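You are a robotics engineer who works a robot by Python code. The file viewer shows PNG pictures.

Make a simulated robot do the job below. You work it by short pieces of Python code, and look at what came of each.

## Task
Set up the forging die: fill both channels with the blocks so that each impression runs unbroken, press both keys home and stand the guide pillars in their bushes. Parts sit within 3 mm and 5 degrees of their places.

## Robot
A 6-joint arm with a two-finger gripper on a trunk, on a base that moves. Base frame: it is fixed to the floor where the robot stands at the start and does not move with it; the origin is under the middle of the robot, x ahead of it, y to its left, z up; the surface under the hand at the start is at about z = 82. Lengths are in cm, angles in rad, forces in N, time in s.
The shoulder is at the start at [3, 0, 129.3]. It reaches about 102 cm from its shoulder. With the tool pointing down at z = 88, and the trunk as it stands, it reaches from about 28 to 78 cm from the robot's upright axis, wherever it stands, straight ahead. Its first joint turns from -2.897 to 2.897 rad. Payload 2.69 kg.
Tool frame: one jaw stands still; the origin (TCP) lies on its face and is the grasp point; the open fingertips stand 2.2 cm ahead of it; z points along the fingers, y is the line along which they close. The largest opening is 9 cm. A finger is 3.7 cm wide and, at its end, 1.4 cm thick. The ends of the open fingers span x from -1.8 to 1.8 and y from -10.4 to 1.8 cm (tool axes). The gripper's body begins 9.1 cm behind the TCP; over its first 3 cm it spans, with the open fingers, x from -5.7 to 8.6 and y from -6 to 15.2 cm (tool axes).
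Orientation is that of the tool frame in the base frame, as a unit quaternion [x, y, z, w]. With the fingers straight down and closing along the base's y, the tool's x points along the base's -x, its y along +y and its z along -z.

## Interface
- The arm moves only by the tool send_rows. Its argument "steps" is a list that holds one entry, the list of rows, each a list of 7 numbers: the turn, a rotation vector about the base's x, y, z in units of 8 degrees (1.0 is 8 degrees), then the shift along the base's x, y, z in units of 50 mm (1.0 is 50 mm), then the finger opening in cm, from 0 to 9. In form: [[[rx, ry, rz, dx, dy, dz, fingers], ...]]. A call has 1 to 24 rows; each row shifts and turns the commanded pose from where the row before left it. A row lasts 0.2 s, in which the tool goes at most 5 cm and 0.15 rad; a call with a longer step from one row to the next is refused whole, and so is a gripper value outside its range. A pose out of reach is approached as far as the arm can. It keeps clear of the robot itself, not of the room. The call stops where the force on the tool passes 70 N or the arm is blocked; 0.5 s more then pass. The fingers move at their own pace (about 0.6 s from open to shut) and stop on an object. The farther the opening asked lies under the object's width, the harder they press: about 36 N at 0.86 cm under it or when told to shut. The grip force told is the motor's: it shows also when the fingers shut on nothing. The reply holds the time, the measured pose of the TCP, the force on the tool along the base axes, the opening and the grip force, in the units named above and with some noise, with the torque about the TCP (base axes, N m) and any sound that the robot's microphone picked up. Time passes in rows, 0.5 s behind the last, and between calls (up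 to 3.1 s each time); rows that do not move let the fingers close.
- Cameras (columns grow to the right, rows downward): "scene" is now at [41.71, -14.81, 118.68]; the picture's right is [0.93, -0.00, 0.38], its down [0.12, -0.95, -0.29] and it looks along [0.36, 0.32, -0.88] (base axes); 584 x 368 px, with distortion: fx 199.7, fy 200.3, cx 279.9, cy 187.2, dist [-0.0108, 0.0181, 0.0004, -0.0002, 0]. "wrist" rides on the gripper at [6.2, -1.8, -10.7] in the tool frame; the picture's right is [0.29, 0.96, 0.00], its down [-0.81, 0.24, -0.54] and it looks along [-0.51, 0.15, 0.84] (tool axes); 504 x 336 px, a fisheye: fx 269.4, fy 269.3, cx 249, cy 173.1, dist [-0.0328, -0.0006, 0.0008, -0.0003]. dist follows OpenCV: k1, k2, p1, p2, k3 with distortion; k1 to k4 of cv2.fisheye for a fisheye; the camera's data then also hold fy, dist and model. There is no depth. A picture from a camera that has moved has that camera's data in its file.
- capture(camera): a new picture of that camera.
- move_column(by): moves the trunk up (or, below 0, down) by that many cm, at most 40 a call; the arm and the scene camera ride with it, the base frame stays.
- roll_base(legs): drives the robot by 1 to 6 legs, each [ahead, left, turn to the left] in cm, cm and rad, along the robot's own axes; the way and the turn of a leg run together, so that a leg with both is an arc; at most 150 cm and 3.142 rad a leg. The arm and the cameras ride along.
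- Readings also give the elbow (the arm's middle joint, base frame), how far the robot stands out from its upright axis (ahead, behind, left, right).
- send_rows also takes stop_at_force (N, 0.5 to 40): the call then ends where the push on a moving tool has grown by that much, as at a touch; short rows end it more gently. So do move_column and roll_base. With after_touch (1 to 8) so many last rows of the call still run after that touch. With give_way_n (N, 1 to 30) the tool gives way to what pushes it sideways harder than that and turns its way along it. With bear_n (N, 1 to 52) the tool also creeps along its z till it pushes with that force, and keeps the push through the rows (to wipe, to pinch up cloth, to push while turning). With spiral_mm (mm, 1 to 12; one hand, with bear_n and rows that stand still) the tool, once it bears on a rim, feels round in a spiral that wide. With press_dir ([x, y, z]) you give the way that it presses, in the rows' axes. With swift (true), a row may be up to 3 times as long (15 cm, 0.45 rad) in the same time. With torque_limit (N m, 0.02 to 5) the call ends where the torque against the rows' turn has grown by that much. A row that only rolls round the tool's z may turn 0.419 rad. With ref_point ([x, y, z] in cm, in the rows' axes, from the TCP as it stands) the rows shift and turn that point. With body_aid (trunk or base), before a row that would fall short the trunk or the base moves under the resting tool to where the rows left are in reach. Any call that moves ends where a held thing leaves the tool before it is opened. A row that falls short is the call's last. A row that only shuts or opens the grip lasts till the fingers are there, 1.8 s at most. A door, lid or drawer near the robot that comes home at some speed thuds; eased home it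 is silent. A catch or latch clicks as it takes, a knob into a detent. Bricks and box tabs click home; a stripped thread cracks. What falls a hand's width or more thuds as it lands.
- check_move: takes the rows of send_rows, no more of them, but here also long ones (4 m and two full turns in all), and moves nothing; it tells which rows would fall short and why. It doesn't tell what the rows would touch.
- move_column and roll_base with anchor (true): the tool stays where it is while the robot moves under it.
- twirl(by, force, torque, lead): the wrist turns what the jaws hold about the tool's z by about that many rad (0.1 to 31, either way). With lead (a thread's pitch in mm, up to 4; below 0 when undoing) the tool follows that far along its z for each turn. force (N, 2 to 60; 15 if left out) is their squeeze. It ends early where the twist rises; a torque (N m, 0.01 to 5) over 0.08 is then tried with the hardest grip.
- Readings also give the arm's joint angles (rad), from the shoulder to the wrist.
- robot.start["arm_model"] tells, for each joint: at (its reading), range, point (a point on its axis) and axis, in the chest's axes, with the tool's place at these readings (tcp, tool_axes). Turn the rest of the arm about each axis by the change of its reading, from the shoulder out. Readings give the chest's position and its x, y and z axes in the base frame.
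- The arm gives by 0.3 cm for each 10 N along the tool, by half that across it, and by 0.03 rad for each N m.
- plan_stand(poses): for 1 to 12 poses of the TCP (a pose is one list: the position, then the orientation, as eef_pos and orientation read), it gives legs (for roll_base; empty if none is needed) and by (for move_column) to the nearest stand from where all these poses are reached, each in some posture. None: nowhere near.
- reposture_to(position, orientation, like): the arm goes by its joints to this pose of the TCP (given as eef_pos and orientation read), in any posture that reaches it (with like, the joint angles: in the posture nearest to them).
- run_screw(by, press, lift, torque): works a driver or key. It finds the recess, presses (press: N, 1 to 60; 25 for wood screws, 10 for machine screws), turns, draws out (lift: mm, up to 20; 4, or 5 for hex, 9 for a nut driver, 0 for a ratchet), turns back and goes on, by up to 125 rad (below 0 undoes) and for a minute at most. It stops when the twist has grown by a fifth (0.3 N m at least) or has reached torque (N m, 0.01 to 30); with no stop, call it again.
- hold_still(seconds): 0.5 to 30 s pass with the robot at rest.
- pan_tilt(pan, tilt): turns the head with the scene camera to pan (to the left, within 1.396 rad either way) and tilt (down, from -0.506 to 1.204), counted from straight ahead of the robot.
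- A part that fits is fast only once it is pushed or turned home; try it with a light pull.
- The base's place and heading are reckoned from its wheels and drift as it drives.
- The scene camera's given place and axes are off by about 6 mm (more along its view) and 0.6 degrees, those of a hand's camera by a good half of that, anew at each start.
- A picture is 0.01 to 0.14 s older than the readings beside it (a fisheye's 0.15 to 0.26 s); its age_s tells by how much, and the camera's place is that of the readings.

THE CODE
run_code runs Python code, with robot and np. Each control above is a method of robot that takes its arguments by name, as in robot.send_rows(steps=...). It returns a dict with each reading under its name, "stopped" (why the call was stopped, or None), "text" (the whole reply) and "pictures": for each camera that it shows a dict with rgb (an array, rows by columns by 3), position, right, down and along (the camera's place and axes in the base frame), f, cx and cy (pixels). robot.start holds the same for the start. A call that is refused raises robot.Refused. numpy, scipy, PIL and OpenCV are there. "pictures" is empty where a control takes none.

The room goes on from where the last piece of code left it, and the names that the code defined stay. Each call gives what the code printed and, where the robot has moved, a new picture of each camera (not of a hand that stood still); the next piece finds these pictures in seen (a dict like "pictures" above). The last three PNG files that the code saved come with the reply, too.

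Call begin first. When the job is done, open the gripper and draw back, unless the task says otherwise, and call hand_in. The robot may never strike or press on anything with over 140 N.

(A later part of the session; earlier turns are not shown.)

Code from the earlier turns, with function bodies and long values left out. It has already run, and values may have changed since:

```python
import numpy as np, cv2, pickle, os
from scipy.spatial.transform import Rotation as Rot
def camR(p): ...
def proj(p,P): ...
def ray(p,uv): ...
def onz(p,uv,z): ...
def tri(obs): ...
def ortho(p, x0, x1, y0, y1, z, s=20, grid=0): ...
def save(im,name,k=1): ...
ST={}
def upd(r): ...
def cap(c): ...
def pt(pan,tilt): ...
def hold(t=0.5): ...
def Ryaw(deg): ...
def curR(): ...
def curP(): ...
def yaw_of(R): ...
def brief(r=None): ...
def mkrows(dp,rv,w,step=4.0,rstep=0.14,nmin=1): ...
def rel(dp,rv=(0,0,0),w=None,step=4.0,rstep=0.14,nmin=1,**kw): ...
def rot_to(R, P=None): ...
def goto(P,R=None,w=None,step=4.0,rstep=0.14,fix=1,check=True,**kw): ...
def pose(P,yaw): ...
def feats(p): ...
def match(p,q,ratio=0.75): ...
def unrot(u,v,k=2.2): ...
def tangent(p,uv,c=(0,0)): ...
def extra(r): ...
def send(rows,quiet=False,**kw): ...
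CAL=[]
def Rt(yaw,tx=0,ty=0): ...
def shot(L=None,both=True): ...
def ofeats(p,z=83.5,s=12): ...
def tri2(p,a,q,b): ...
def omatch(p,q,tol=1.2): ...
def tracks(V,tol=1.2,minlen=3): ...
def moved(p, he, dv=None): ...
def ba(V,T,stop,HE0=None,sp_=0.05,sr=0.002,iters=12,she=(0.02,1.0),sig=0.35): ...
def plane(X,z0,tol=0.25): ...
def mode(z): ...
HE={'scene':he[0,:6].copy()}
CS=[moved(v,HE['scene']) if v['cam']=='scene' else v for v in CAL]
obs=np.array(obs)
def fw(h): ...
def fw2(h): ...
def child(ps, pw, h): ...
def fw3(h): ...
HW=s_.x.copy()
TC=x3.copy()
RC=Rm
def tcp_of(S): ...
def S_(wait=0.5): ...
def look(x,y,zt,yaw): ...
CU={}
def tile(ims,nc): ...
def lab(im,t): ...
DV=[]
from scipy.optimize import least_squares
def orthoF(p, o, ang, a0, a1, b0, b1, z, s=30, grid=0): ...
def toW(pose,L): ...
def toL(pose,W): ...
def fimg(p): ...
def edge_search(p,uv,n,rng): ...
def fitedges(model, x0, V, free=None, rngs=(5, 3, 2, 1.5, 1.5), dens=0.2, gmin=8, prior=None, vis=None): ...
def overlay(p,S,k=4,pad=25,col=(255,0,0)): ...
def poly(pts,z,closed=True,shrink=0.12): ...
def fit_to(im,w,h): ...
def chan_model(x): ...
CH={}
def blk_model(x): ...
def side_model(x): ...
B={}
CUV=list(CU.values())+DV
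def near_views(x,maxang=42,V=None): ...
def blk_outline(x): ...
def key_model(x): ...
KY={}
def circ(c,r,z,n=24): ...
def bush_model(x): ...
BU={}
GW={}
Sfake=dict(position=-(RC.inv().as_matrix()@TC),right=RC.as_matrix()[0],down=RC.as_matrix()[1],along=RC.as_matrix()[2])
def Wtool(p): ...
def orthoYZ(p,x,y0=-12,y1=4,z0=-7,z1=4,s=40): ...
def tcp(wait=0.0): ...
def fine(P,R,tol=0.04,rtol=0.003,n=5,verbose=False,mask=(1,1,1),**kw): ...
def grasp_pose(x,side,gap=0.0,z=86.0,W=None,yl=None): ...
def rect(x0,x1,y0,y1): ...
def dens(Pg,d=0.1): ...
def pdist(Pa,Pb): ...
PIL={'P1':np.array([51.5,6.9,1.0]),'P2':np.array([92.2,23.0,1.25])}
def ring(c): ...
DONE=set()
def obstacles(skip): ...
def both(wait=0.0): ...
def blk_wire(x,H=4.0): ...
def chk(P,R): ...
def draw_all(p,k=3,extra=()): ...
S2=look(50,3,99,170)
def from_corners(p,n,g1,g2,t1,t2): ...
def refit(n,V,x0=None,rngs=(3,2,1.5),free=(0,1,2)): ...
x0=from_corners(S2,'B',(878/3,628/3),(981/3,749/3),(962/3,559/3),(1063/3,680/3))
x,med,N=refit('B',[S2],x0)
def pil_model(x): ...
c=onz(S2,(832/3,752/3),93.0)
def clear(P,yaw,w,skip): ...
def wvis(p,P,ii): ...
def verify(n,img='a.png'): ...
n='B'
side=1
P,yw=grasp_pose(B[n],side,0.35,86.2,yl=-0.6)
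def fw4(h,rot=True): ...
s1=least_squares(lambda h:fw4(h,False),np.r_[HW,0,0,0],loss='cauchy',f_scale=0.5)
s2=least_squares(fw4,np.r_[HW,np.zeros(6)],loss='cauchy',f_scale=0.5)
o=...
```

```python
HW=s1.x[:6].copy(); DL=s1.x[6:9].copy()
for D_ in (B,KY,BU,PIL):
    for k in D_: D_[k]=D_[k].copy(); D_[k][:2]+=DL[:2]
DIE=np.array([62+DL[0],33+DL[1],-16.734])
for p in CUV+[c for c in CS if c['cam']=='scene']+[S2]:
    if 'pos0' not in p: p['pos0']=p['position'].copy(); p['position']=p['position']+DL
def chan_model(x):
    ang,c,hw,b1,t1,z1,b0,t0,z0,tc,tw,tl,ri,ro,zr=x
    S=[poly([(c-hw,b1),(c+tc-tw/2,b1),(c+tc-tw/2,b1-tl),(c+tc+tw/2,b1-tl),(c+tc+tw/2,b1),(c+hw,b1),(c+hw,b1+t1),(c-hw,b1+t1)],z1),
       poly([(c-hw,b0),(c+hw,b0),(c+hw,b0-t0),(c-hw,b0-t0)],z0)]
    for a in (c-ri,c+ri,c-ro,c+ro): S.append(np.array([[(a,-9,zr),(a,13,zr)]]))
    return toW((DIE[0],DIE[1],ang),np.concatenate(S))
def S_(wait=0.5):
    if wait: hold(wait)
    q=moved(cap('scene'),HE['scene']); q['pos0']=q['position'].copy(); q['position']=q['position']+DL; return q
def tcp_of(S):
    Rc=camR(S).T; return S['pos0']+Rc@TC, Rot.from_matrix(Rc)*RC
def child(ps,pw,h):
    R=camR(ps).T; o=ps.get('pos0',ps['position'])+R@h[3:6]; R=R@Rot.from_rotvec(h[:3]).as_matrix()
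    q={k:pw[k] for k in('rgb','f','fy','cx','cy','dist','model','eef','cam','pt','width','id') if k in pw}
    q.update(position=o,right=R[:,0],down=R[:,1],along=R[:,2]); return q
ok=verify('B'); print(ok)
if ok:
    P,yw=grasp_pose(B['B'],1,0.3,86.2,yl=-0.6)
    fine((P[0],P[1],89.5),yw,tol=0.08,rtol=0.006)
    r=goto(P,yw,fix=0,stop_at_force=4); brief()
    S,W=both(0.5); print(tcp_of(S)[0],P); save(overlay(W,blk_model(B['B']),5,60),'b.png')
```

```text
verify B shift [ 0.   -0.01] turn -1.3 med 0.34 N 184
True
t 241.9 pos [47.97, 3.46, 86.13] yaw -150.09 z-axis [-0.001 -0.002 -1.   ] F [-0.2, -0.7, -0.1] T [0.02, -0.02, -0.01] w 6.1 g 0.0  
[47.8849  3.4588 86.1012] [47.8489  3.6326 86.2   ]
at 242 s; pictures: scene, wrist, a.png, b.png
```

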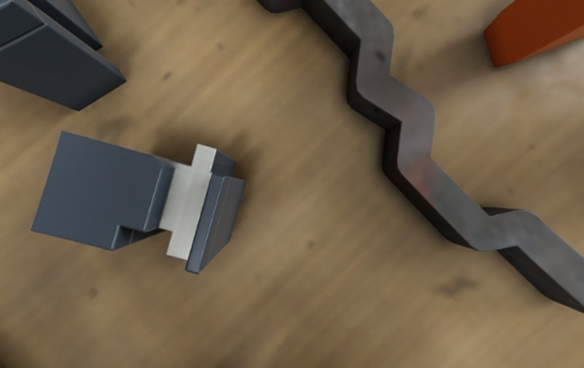

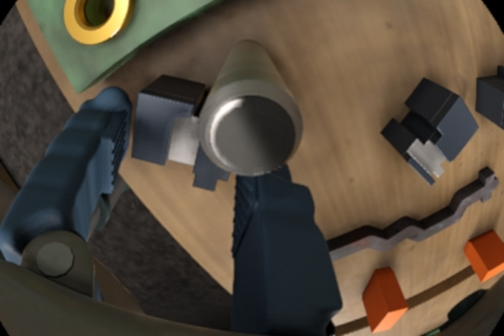

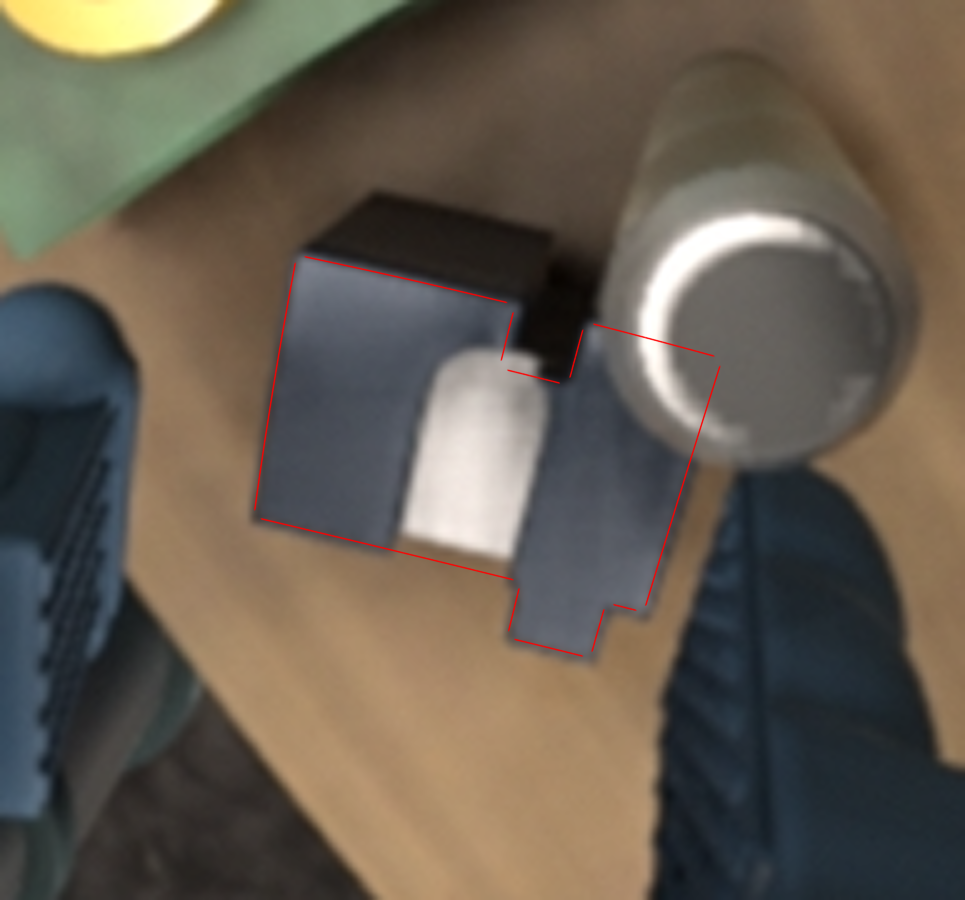

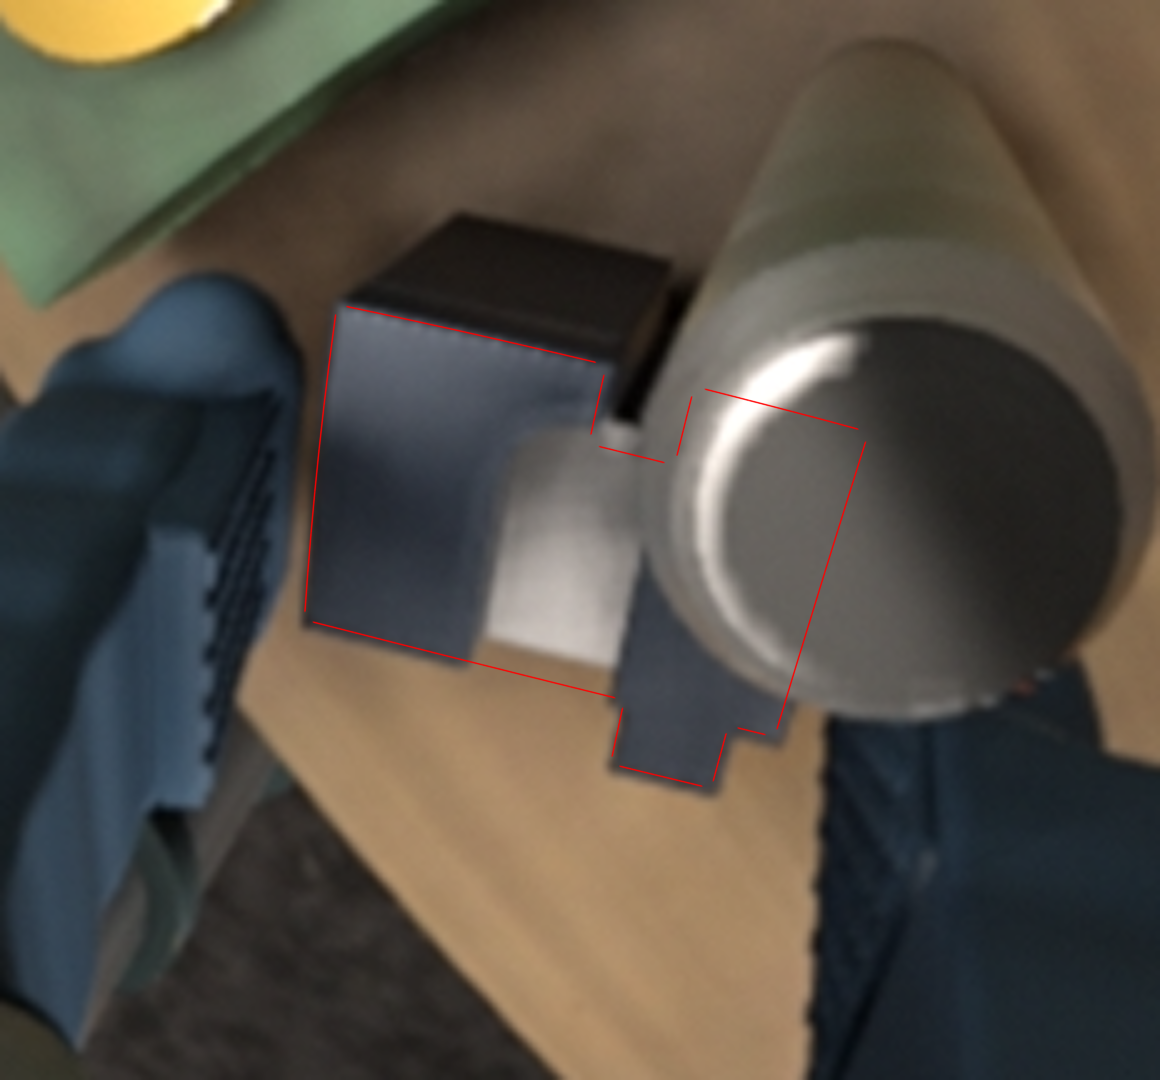

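```python
def grip(w0,w1):
    ws=np.linspace(w0,w1,5)[1:]
    return send([[0,0,0,0,0,0,float(w)] for w in ws]+[[0,0,0,0,0,0,float(w1)]]*2)
F0=np.array(hold(1)['ft_force'])
P,yw=grasp_pose(B['B'],1,0.06,86.15,yl=-0.6)
print(fine(P,yw,tol=0.07,rtol=0.007,n=3)); brief()
grip(6.1,5.0); brief(); grip(5.0,4.0); hold(0.5); brief()
Pg,Rg=tcp()
rel((0,0,1.0),step=0.5); hold(1); brief()
rel((0,-1.2,3.5),step=1.5); rel((2.5,-4.5,0),step=2); hold(1); brief()
S,W=both(); save(W['rgb'][40:240,60:340],'a.png',5)
```

```text
(array([0.02  , 0.0043, 0.0263]), array([-0.0058, -0.0051, -0.0056]))
t 244.6 pos [47.59, 3.93, 86.16] yaw -149.73 z-axis [-0.005  0.005 -1.   ] F [-0.2, -1.9, 1.5] T [-0.04, 0.0, -0.01] w 6.1 g 0.2  
t 246.2 pos [47.61, 3.98, 86.15] yaw -149.73 z-axis [-0.004  0.001 -1.   ] F [0.5, 0.8, 0.0] T [0.0, 0.01, -0.06] w 5.21 g 8.0  
   | mean force: [0.37, -0.19, 0.24]
t 248.3 pos [47.58, 3.97, 86.15] yaw -149.87 z-axis [-0.004 -0.001 -1.   ] F [1.6, 0.2, -0.4] T [-0.03, -0.05, -0.07] w 5.15 g 35.8  
   | mean force: [1.42, 0.01, 0.05]
t 250.4 pos [47.67, 3.99, 87.09] yaw -149.87 z-axis [ 0.001  0.004 -1.   ] F [-0.8, 0.0, -6.4] T [-0.14, -0.07, 0.01] w 5.15 g 35.6  
   | mean force: [-0.14, -0.03, -5.13]
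t 253.4 pos [50.11, -1.74, 90.61] yaw -149.87 z-axis [-0.002  0.006 -1.   ] F [-0.2, 0.3, -5.8] T [-0.19, -0.04, -0.04] w 5.15 g 35.4  
   | mean force: [0.09, -0.08, -5.58]
at 253 s; pictures: scene, wrist, a.png
```

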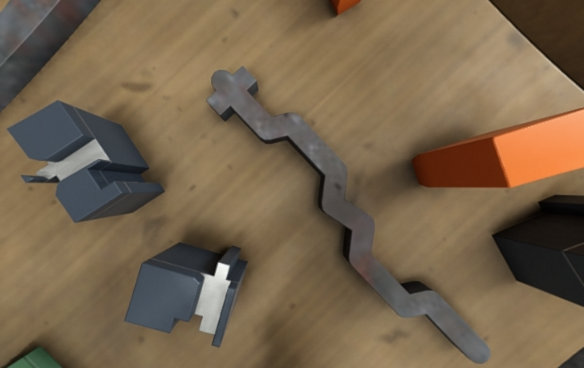

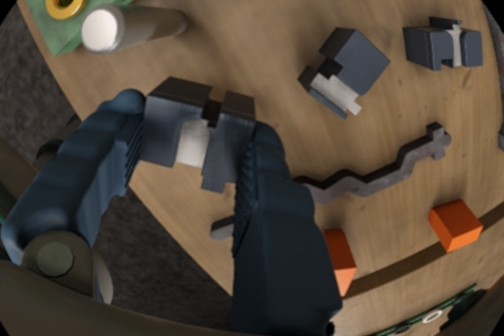

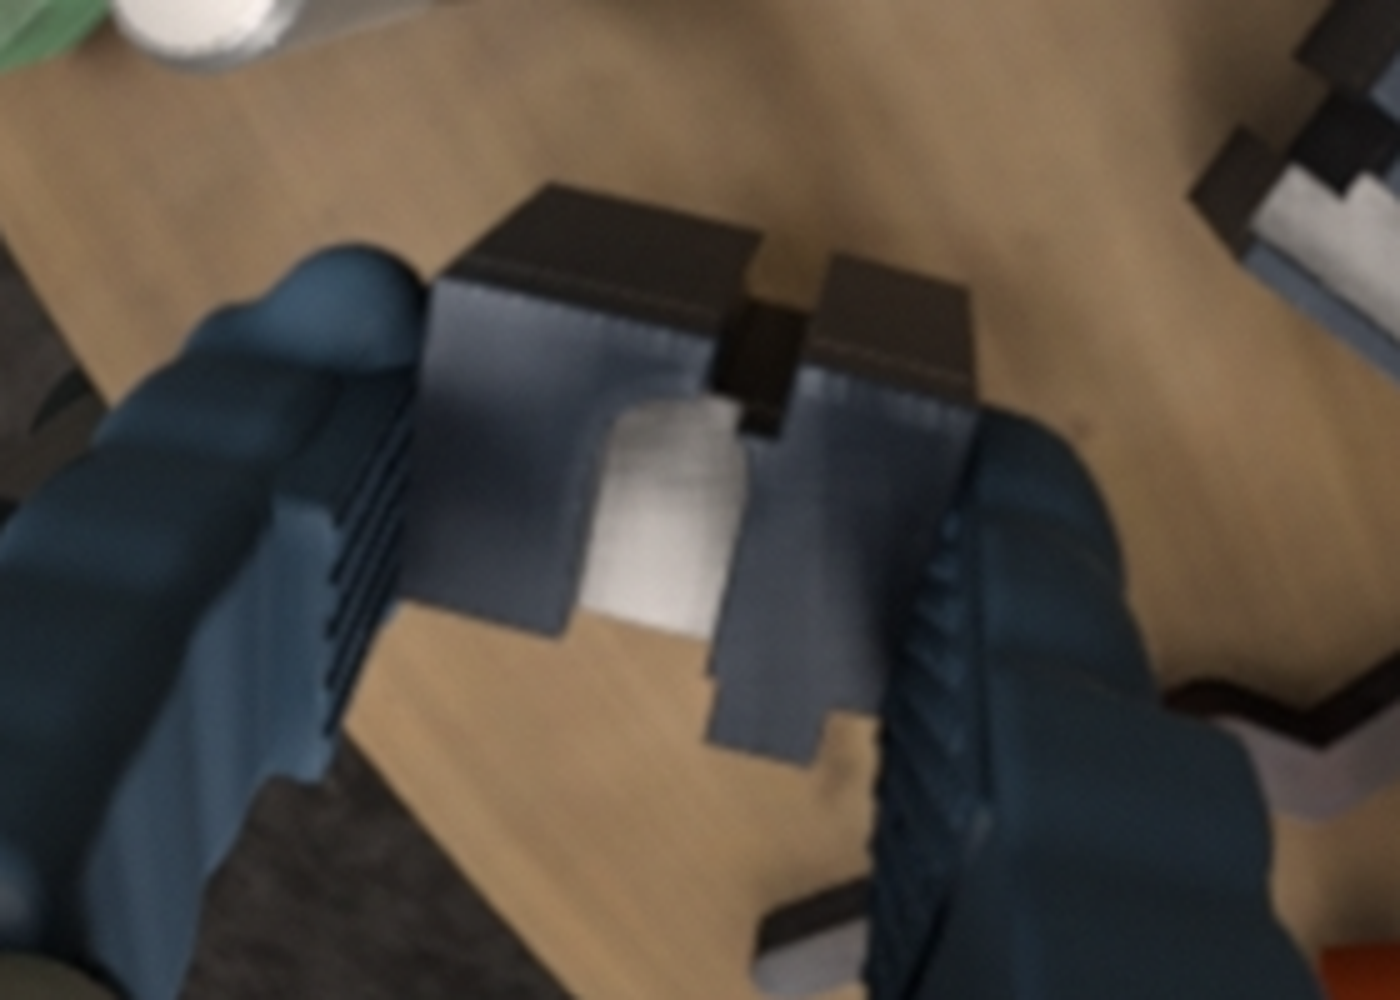

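```python
BTOP={}
def pieces(n):
    # outline pieces of block n in its own frame (top at z=0), with the impression's floor lower
    x=B0POSE[n]; xx=x.copy(); xx[3:5]+=0.06; o=np.array(blk_outline(xx)); out=[]
    for a,b in zip(o,np.roll(o,-1,0)):
        Ln=np.linalg.norm(b-a); d=(b-a)/Ln; inn=np.array([d[1],-d[0]]); m=max(1,int((Ln-0.2)/0.2)); ts=np.linspace(0.1,Ln-0.1,m+1)
        for t0,t1 in zip(ts[:-1],ts[1:]):
            q=np.array([a+d*t+inn*0.17 for t in np.linspace(t0-0.12,t1+0.12,5).clip(0.15,Ln-0.15)])
            uv=proj(CU[n],toW(x,np.c_[q,np.full(5,85.7)])).astype(np.float32)
            g=cv2.remap(CU[n]['rgb'],uv[None,:,0],uv[None,:,1],cv2.INTER_LINEAR)[0].astype(float)
            wh=g[:,0]>0.955*g[:,2]; 
            if (~wh).all(): out.append((*(a+d*t0),*(a+d*t1),0,*(-inn)))
            elif wh.all() and g[:,0].min()>150: out.append((*(a+d*t0),*(a+d*t1),1,*(-inn)))
    return np.array(out)
B0POSE={n:v.copy() for n,v in B.items()}
B0POSE['B'][:3]=[45.7+DL[0],0.27+DL[1],-53.22]
for n in B: BTOP[n]=pieces(n)
def local_segs(n,cam_l=None,dep=0.8,bottom=True):
    t=BTOP[n]; z=-dep*t[:,4]; S=np.stack([np.c_[t[:,0:2],z],np.c_[t[:,2:4],z]],1)
    if cam_l is None: return S
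    xx=B[n].copy(); xx[3:5]+=0.06; og=np.array(blk_outline(xx),np.float32)
    def free(P):
        ts=np.linspace(0.02,0.45,22)[:,None]; Q=P+(cam_l-P)*ts
        return not any(q[2]<0 and cv2.pointPolygonTest(og,(float(q[0]),float(q[1])),True)>0.01 for q in Q)
    keep=[i for i in range(len(t)) if t[i,4]==0]
    out=[S[keep]]
    if bottom:
        Sb=S.copy(); Sb[...,2]=-4.0
        out.append(Sb[[i for i in range(len(t)) if (cam_l[:2]-t[i,:2])@t[i,5:7]>0.5 and abs(t[i,6])>0.9 and free(Sb[i].mean(0))]])
    return np.concatenate(out)
def Tblock(side): return Ryaw(-90*side).inv()   # block axes -> tool axes
def held_fit(n,side,t0,W,img='a.png',free=range(6),prior=(.3,.05,.1,2,5,2)):
    Wt=Wtool(W); Rb=Tblock(side); cam_l=Rb.inv().apply(Wt['position']-t0); Sl=local_segs(n,cam_l)
    def m(x): return ((Rot.from_rotvec(np.radians(x[3:6]))*Rb).apply(Sl.reshape(-1,3))+x[:3]).reshape(-1,2,3)
    x0=np.r_[t0,0,0,0]
    x,med,N=fitedges(m,x0,[Wt],free=free,rngs=(5,3,2,1.5),dens=0.1,gmin=6,prior=prior)
    print('held',n,'t',x[:3].round(2),'moved',(x-x0)[:3].round(2),'rot deg',x[3:].round(1),'med %.2f N %d'%(med,N))
    if img: save(overlay(Wt,m(x),6,25),img)
    return x
t0=Rg.inv().apply(np.array([*B['B'][:2],86.0])-Pg); print(t0)
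t0[1]=-2.6
xh=held_fit('B',1,t0,W)
```

```text
[ 0.6166 -2.595   0.1124]
held B t [ 0.61 -2.56  0.01] moved [-0.    0.04 -0.11] rot deg [0.3 0.1 0.3] med 0.12 N 180
at 253 s; pictures: a.png
```

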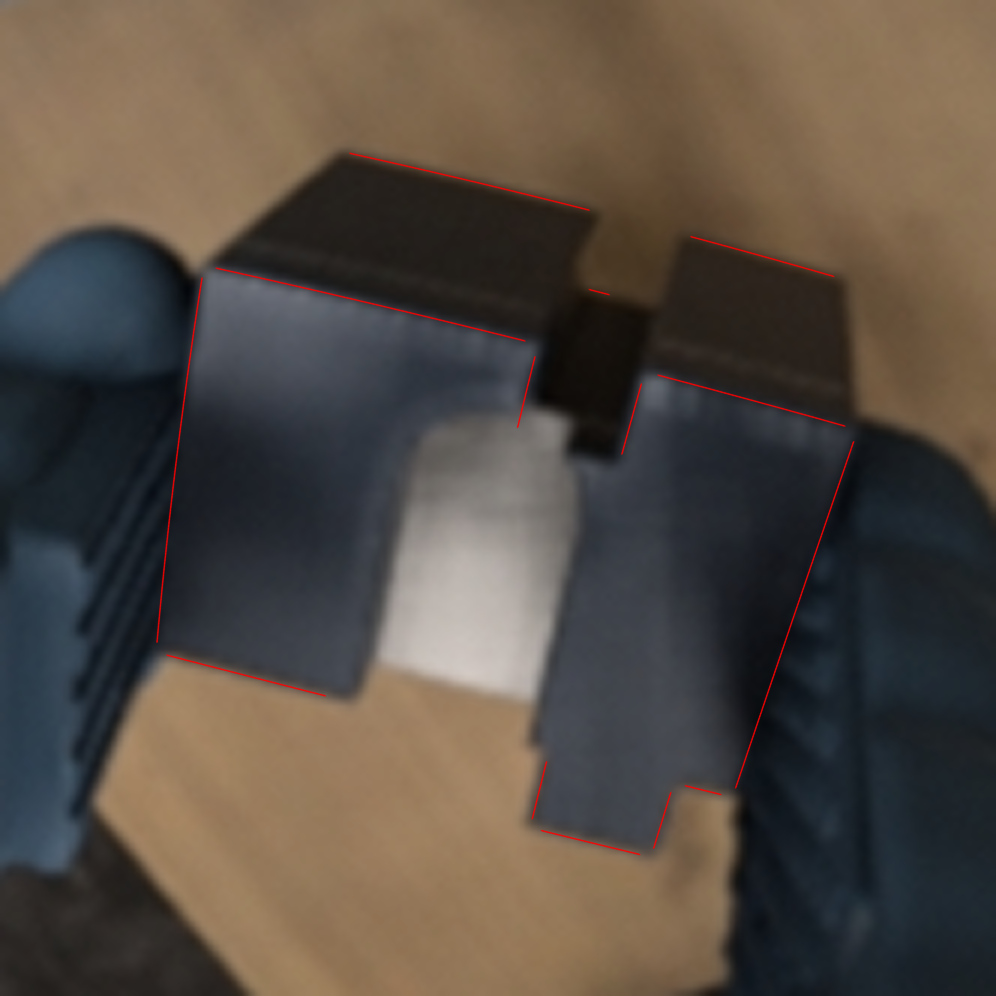

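```python
def place_pose(ch,b,ztop,t,side,da=0.0,dyaw=0.0):
    R=Ryaw(DIE[2]+dyaw-90*side); c=toW(DIE,np.array([CH[ch][1]+da,b,ztop])); return c-R.apply(t),R
def where(t,ch,S=None):
    p,R=tcp_of(S) if S is not None else tcp()
    c=toL(DIE,p+R.apply(t)); c[0]-=CH[ch][1]; return c
def dvec(a=0,b=0,z=0): return toW((0,0,DIE[2]),np.array([a,b,z],float))
def meanF(t=0.6):
    r=hold(t); l=[l for l in r['text'].split('\n') if l.startswith('mean force')][0]
    return toL((0,0,DIE[2]),np.array(eval(l.split(':')[1])))
tB=np.array([0.61,-2.58,0.1]); Lb=B['B'][4]+0.12
goto((53,-2,100),fix=0)
Pp,Rp=place_pose('near',16.9-Lb/2-1.3,91.2,tB,1); print(Pp)
goto((62,15,100),Rp,fix=0,step=3); goto((Pp[0],Pp[1],100),Rp,fix=0,step=3)
goto((Pp[0],Pp[1],94),Rp,fix=0,step=2); goto(Pp,Rp,fix=0,stop_at_force=5); print(fine(Pp,Rp,tol=0.06,rtol=0.006)); brief()
S,W=both(0.5); print(where(tB,'near',S),meanF())
held_fit('B',1,tB,W,'b.png')
save(draw_all(W),'a.png')
```

```text
[63.0345 46.327  91.3   ]
(array([-0.0108,  0.0239,  0.0015]), array([-0.0008,  0.0001,  0.001 ]))
t 264.4 pos [63.02, 46.38, 91.26] yaw -106.83 z-axis [ 0.  0. -1.] F [0.3, 0.5, -6.1] T [-0.01, -0.12, -0.02] w 5.15 g 35.6  
[ 0.0252 13.8227 91.2184] [-0.135  -0.0719 -5.61  ]
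held B t [ 0.59 -2.59  0.05] moved [-0.02 -0.01 -0.05] rot deg [0.7 1.  0.8] med 0.14 N 169
at 266 s; pictures: scene, wrist, b.png, a.png
```

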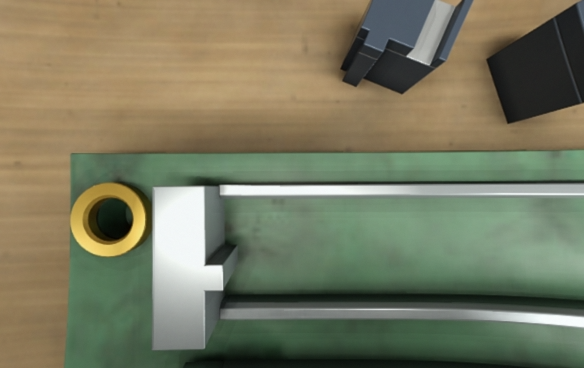

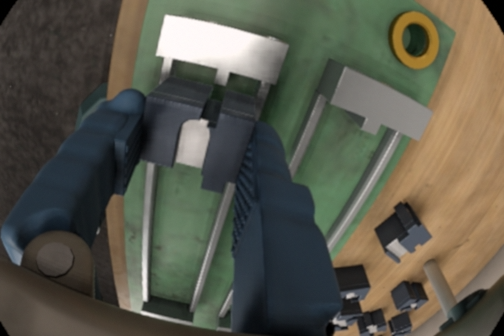

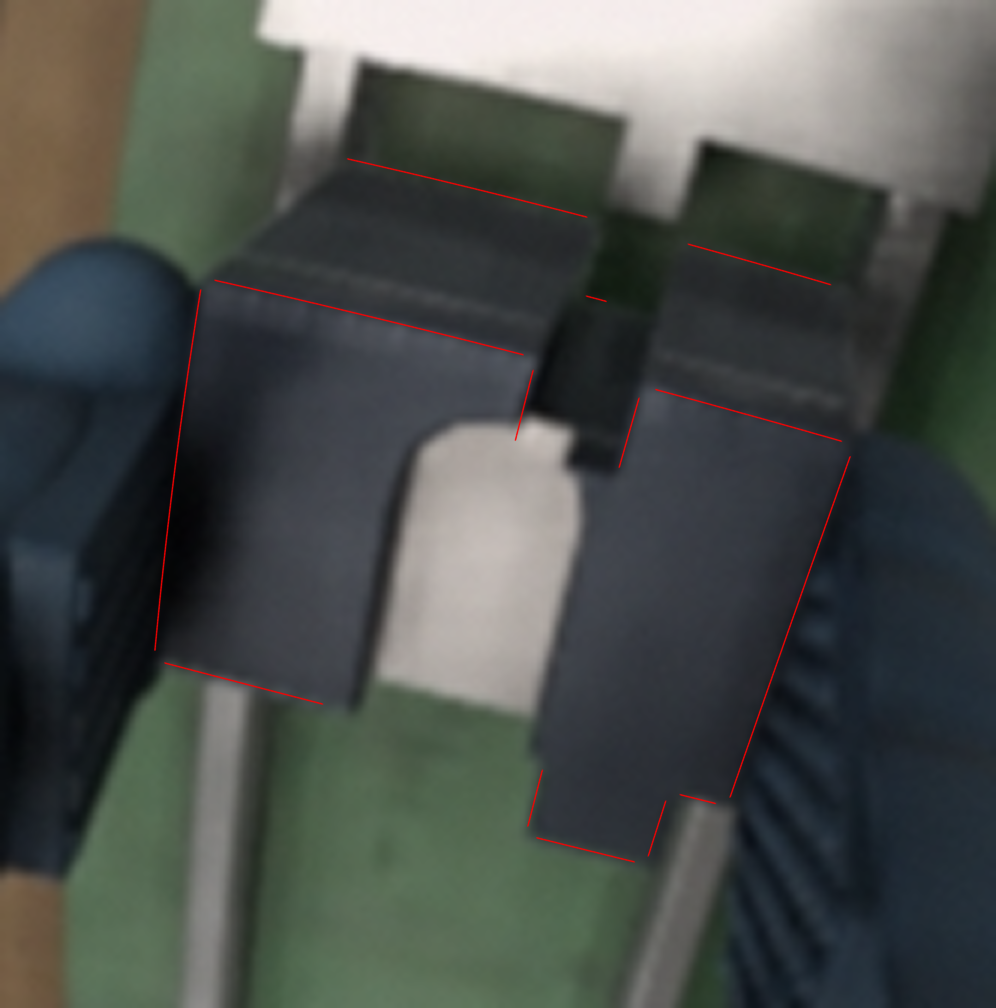

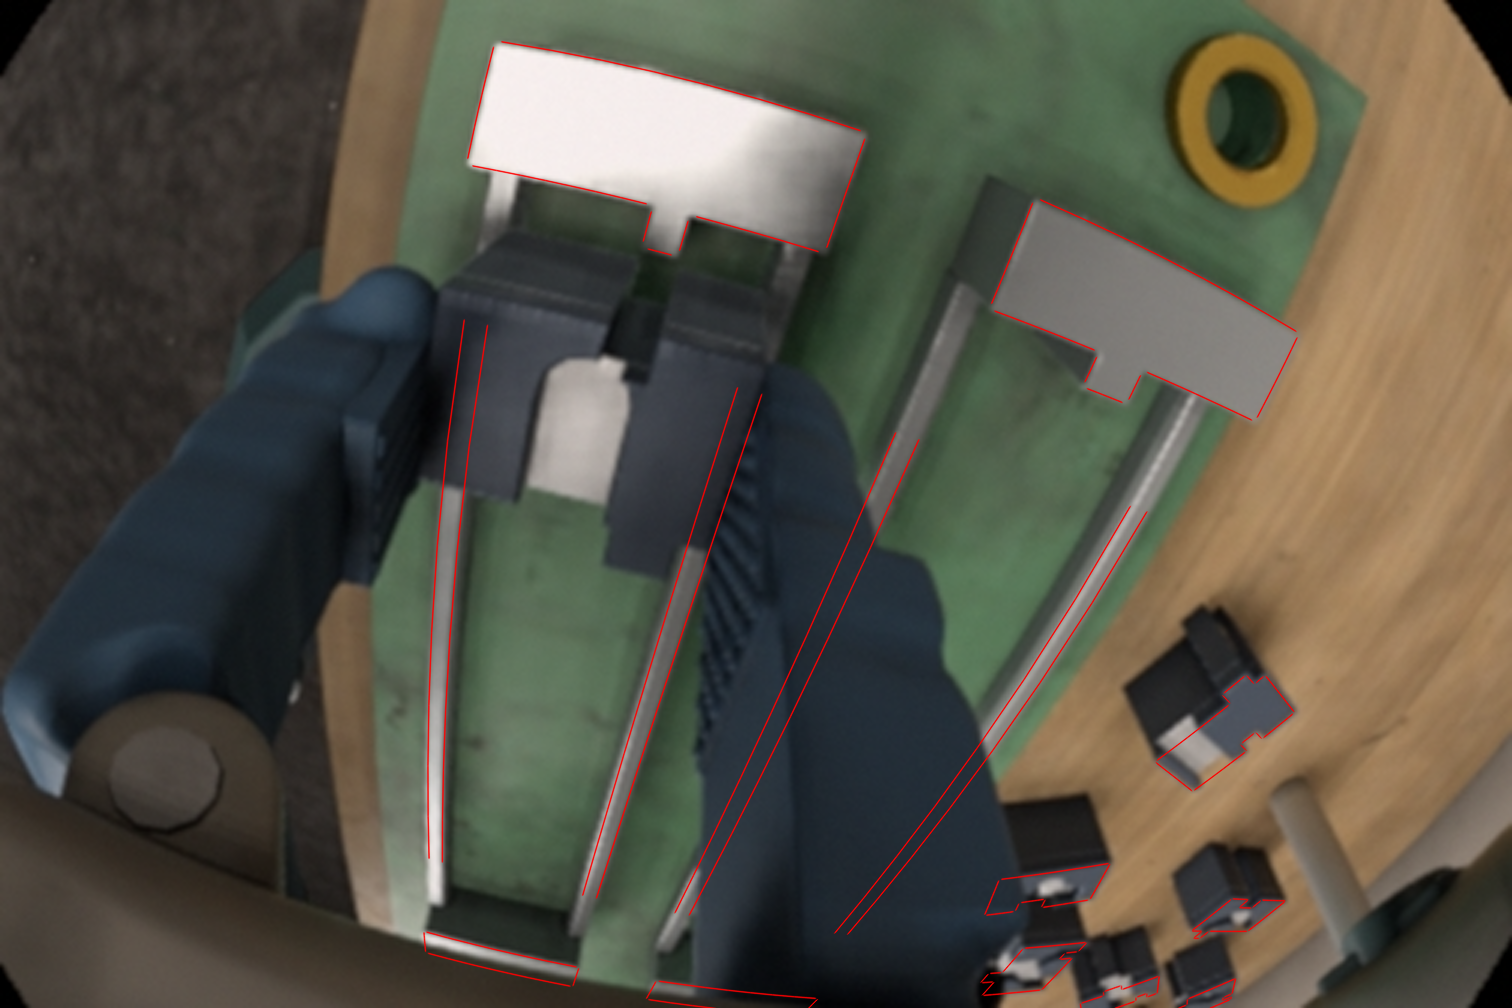

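```python
def st(t,ch,tag=''):
    F=meanF(); c=where(t,ch); print(tag,'a,b,z',c.round(2),'F',F.round(1),'T',ST['wrist_torque'],'w',ST['width']); return c,F
r=rel((0,0,-1.9),step=0.3,stop_at_force=6); c,F=st(tB,'near','down')
r=rel((0,0,-0.6),step=0.1,stop_at_force=4); c,F=st(tB,'near','floor')
```

```text
down a,b,z [-0.05 13.8  89.33] F [-0.4  0.2 -5.1] T [-0.06, -0.11, 0.01] w 5.15
   > stopped in row 6: the force on the tool changed by as much as was asked; the commanded pose now lies on the row's line, as far along as the tool got
floor a,b,z [-0.02 13.75 89.02] F [-0.1 -0.5 -4.2] T [-0.05, -0.06, 0.0] w 5.15
at 270 s; pictures: scene, wrist
```

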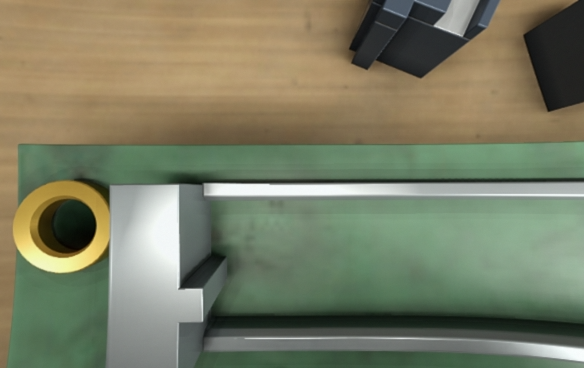

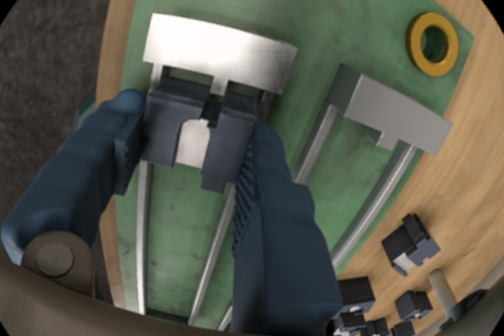

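```python
rel((0,0,0.12)); c,F=st(tB,'near','raised')
r=rel(dvec(-c[0],1.7,89.12-c[2]),step=0.15,stop_at_force=6); c,F=st(tB,'near','slid')
S,W=both(); held_fit('B',1,tB,W,'b.png'); save(W['rgb'][20:220,80:330],'a.png',5)
```

```text
raised a,b,z [ 0.03 13.7  89.16] F [ 0.3  0.1 -5.4] T [-0.1, -0.15, -0.05] w 5.15
   > stopped in row 12: the force on the tool changed by as much as was asked; the commanded pose now lies on the row's line, as far along as the tool got
slid a,b,z [-0.02 15.12 89.08] F [ 1.5 -2.3 -5.4] T [-0.13, -0.12, 0.08] w 5.15
held B t [ 0.7  -2.63 -0.16] moved [ 0.09 -0.05 -0.26] rot deg [-0.3  2.3 -0.1] med 0.15 N 176
at 275 s; pictures: scene, wrist, b.png, a.png
```

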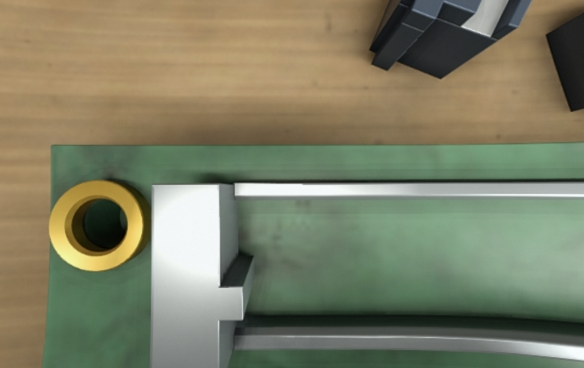

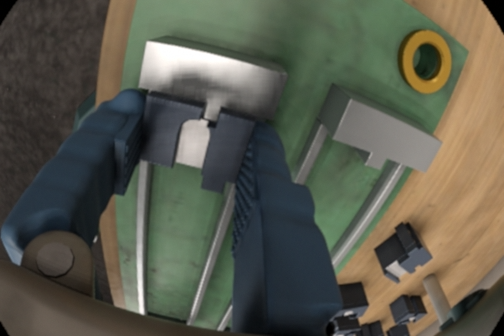

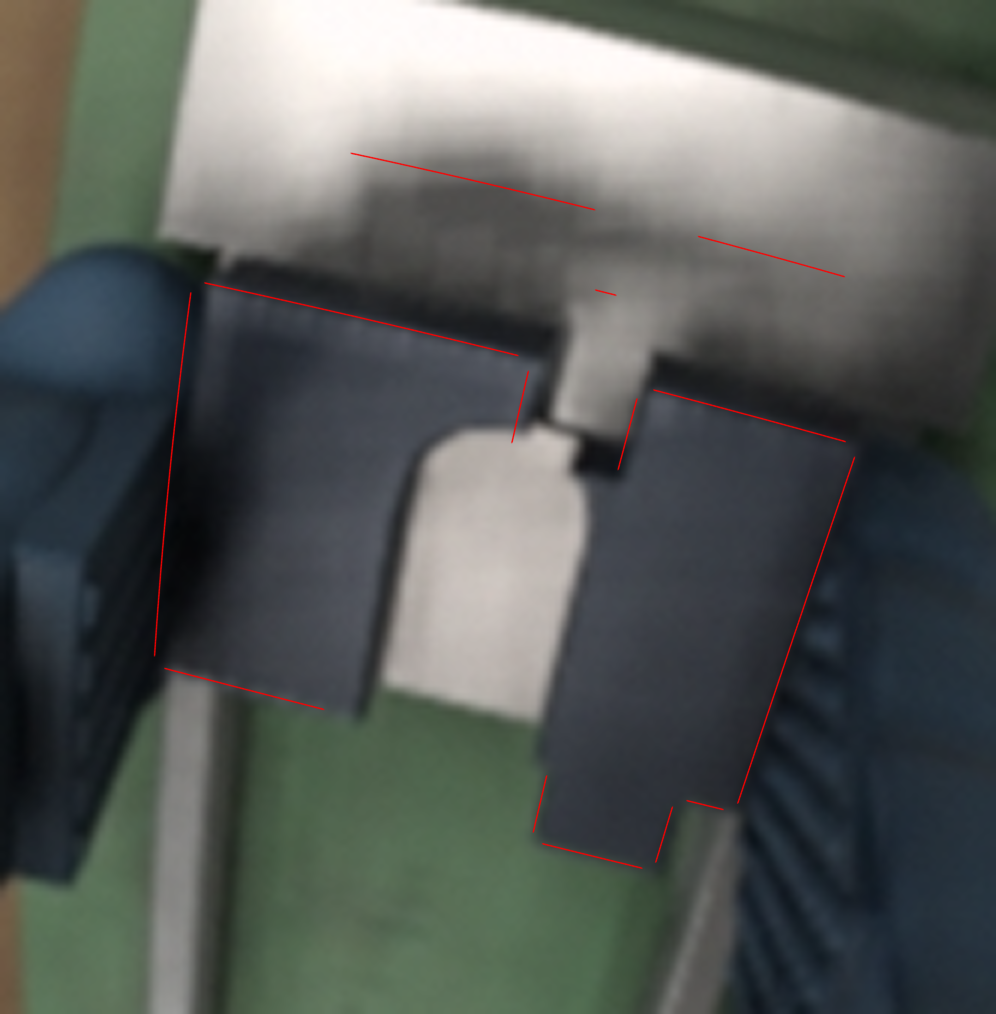

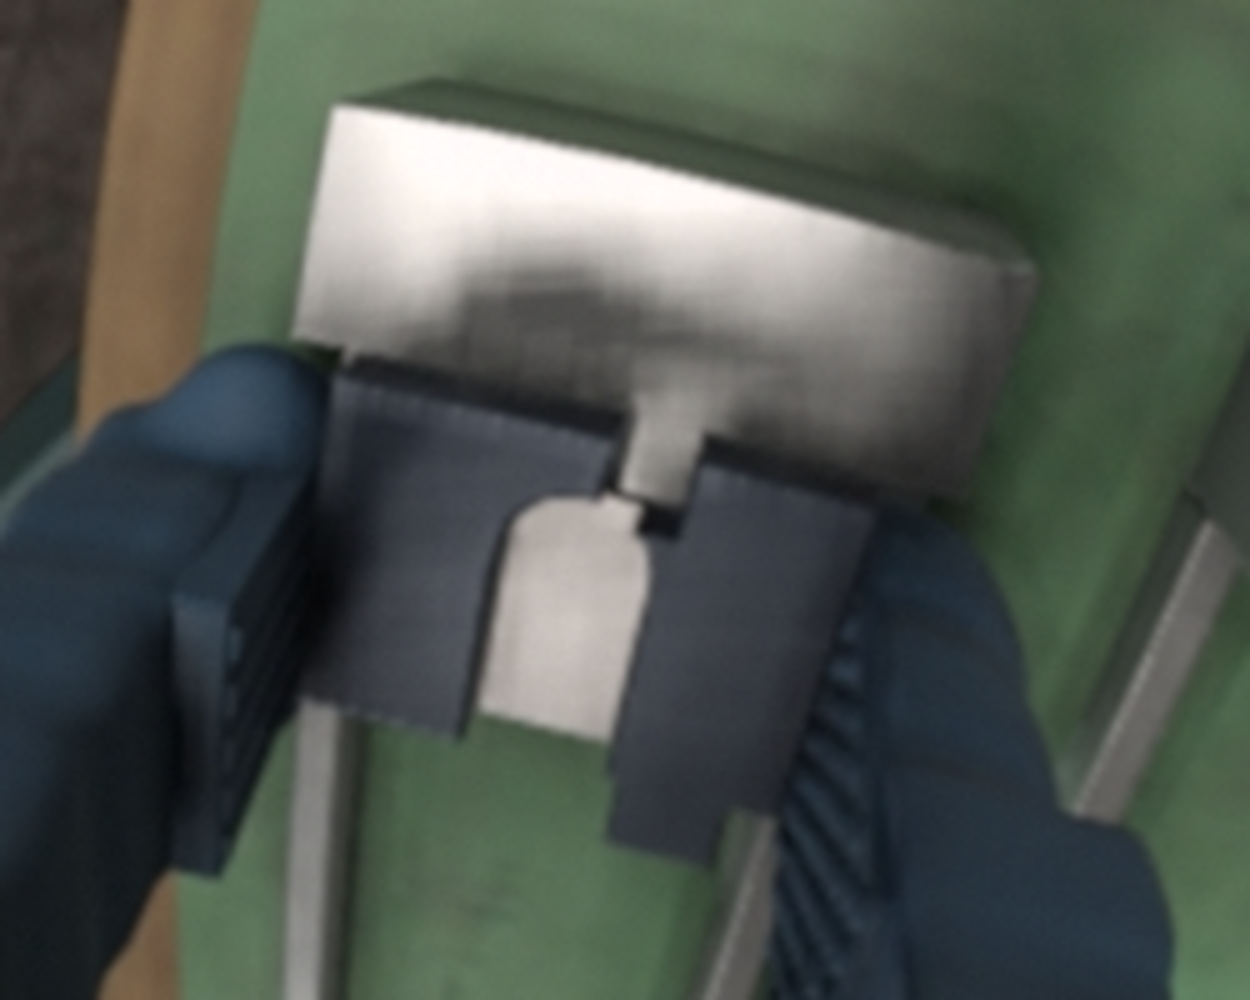

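```python
def release(w,back=0.3,zup=93.0):
    w0=ST['width']; send([[0,0,0,0,0,0,float(v)] for v in (w0-0.4,w0-0.1,w0+0.3,w,w,w)])
    ty=curR().as_matrix()[:,1]; rel(ty*back*np.array([1,1,0]))
    r=rel((0,0,zup-curP()[2]),step=0.5,stop_at_force=4)
    return r
r=rel((0,0,-0.3),step=0.08,stop_at_force=3); st(tB,'near','set')
release(6.1); brief()
def die_look(ch,b,zt=95,yaw=None):
    c=toW(DIE,np.array([CH[ch][1],b])); return look(c[0],c[1],zt,DIE[2]-90 if yaw is None else yaw)
PL={}
def measure(ch,names,S,img='a.png',guess=None):
    segs=[]
    for n in names:
        x0=PL[n].copy(); Sl=local_segs(n)[BTOP[n][:,4]==0]
        m=lambda x:toW(x,Sl+[0,0,89.0])
        x,med,N=fitedges(m,x0,S if isinstance(S,list) else [S],rngs=(3,2,1.5),dens=0.1,gmin=6,prior=[.3,.3,3])
        PL[n]=x; c=toL(DIE,x[:2]); print(n,'a %.2f b %.2f yaw %.1f  front %.2f back %.2f  med %.2f N %d'%(c[0]-CH[ch][1],c[1],x[2]-DIE[2],c[1]+B[n][4]/2+0.06,c[1]-B[n][4]/2-0.06,med,N)); segs.append(m(x))
    if img: save(overlay(S[0] if isinstance(S,list) else S,np.concatenate(segs),5 if len(names)<4 else 3,45),img)
DONE.add('B'); PL['B']=np.r_[toW(DIE,np.array([CH['near'][1],15.12])),DIE[2]]
rel((0,0,3)); S=die_look('near',14,96); measure('near','B',S)
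```

```text
> stopped in row 4: the force on the tool changed by as much as was asked; the commanded pose now lies on the row's line, as far along as the tool got
set a,b,z [-0.02 15.12 89.02] F [ 1.5 -2.4 -4.6] T [-0.14, -0.05, 0.05] w 5.15
t 282.2 pos [63.79, 47.49, 93.17] yaw -106.58 z-axis [ 0.    -0.007 -1.   ] F [0.0, 0.4, 0.1] T [0.01, 0.04, 0.02] w 6.09 g 0.1  
B a -0.09 b 15.11 yaw 0.5  front 16.88 back 13.33  med 0.21 N 150
at 285 s; pictures: scene, wrist, a.png
```

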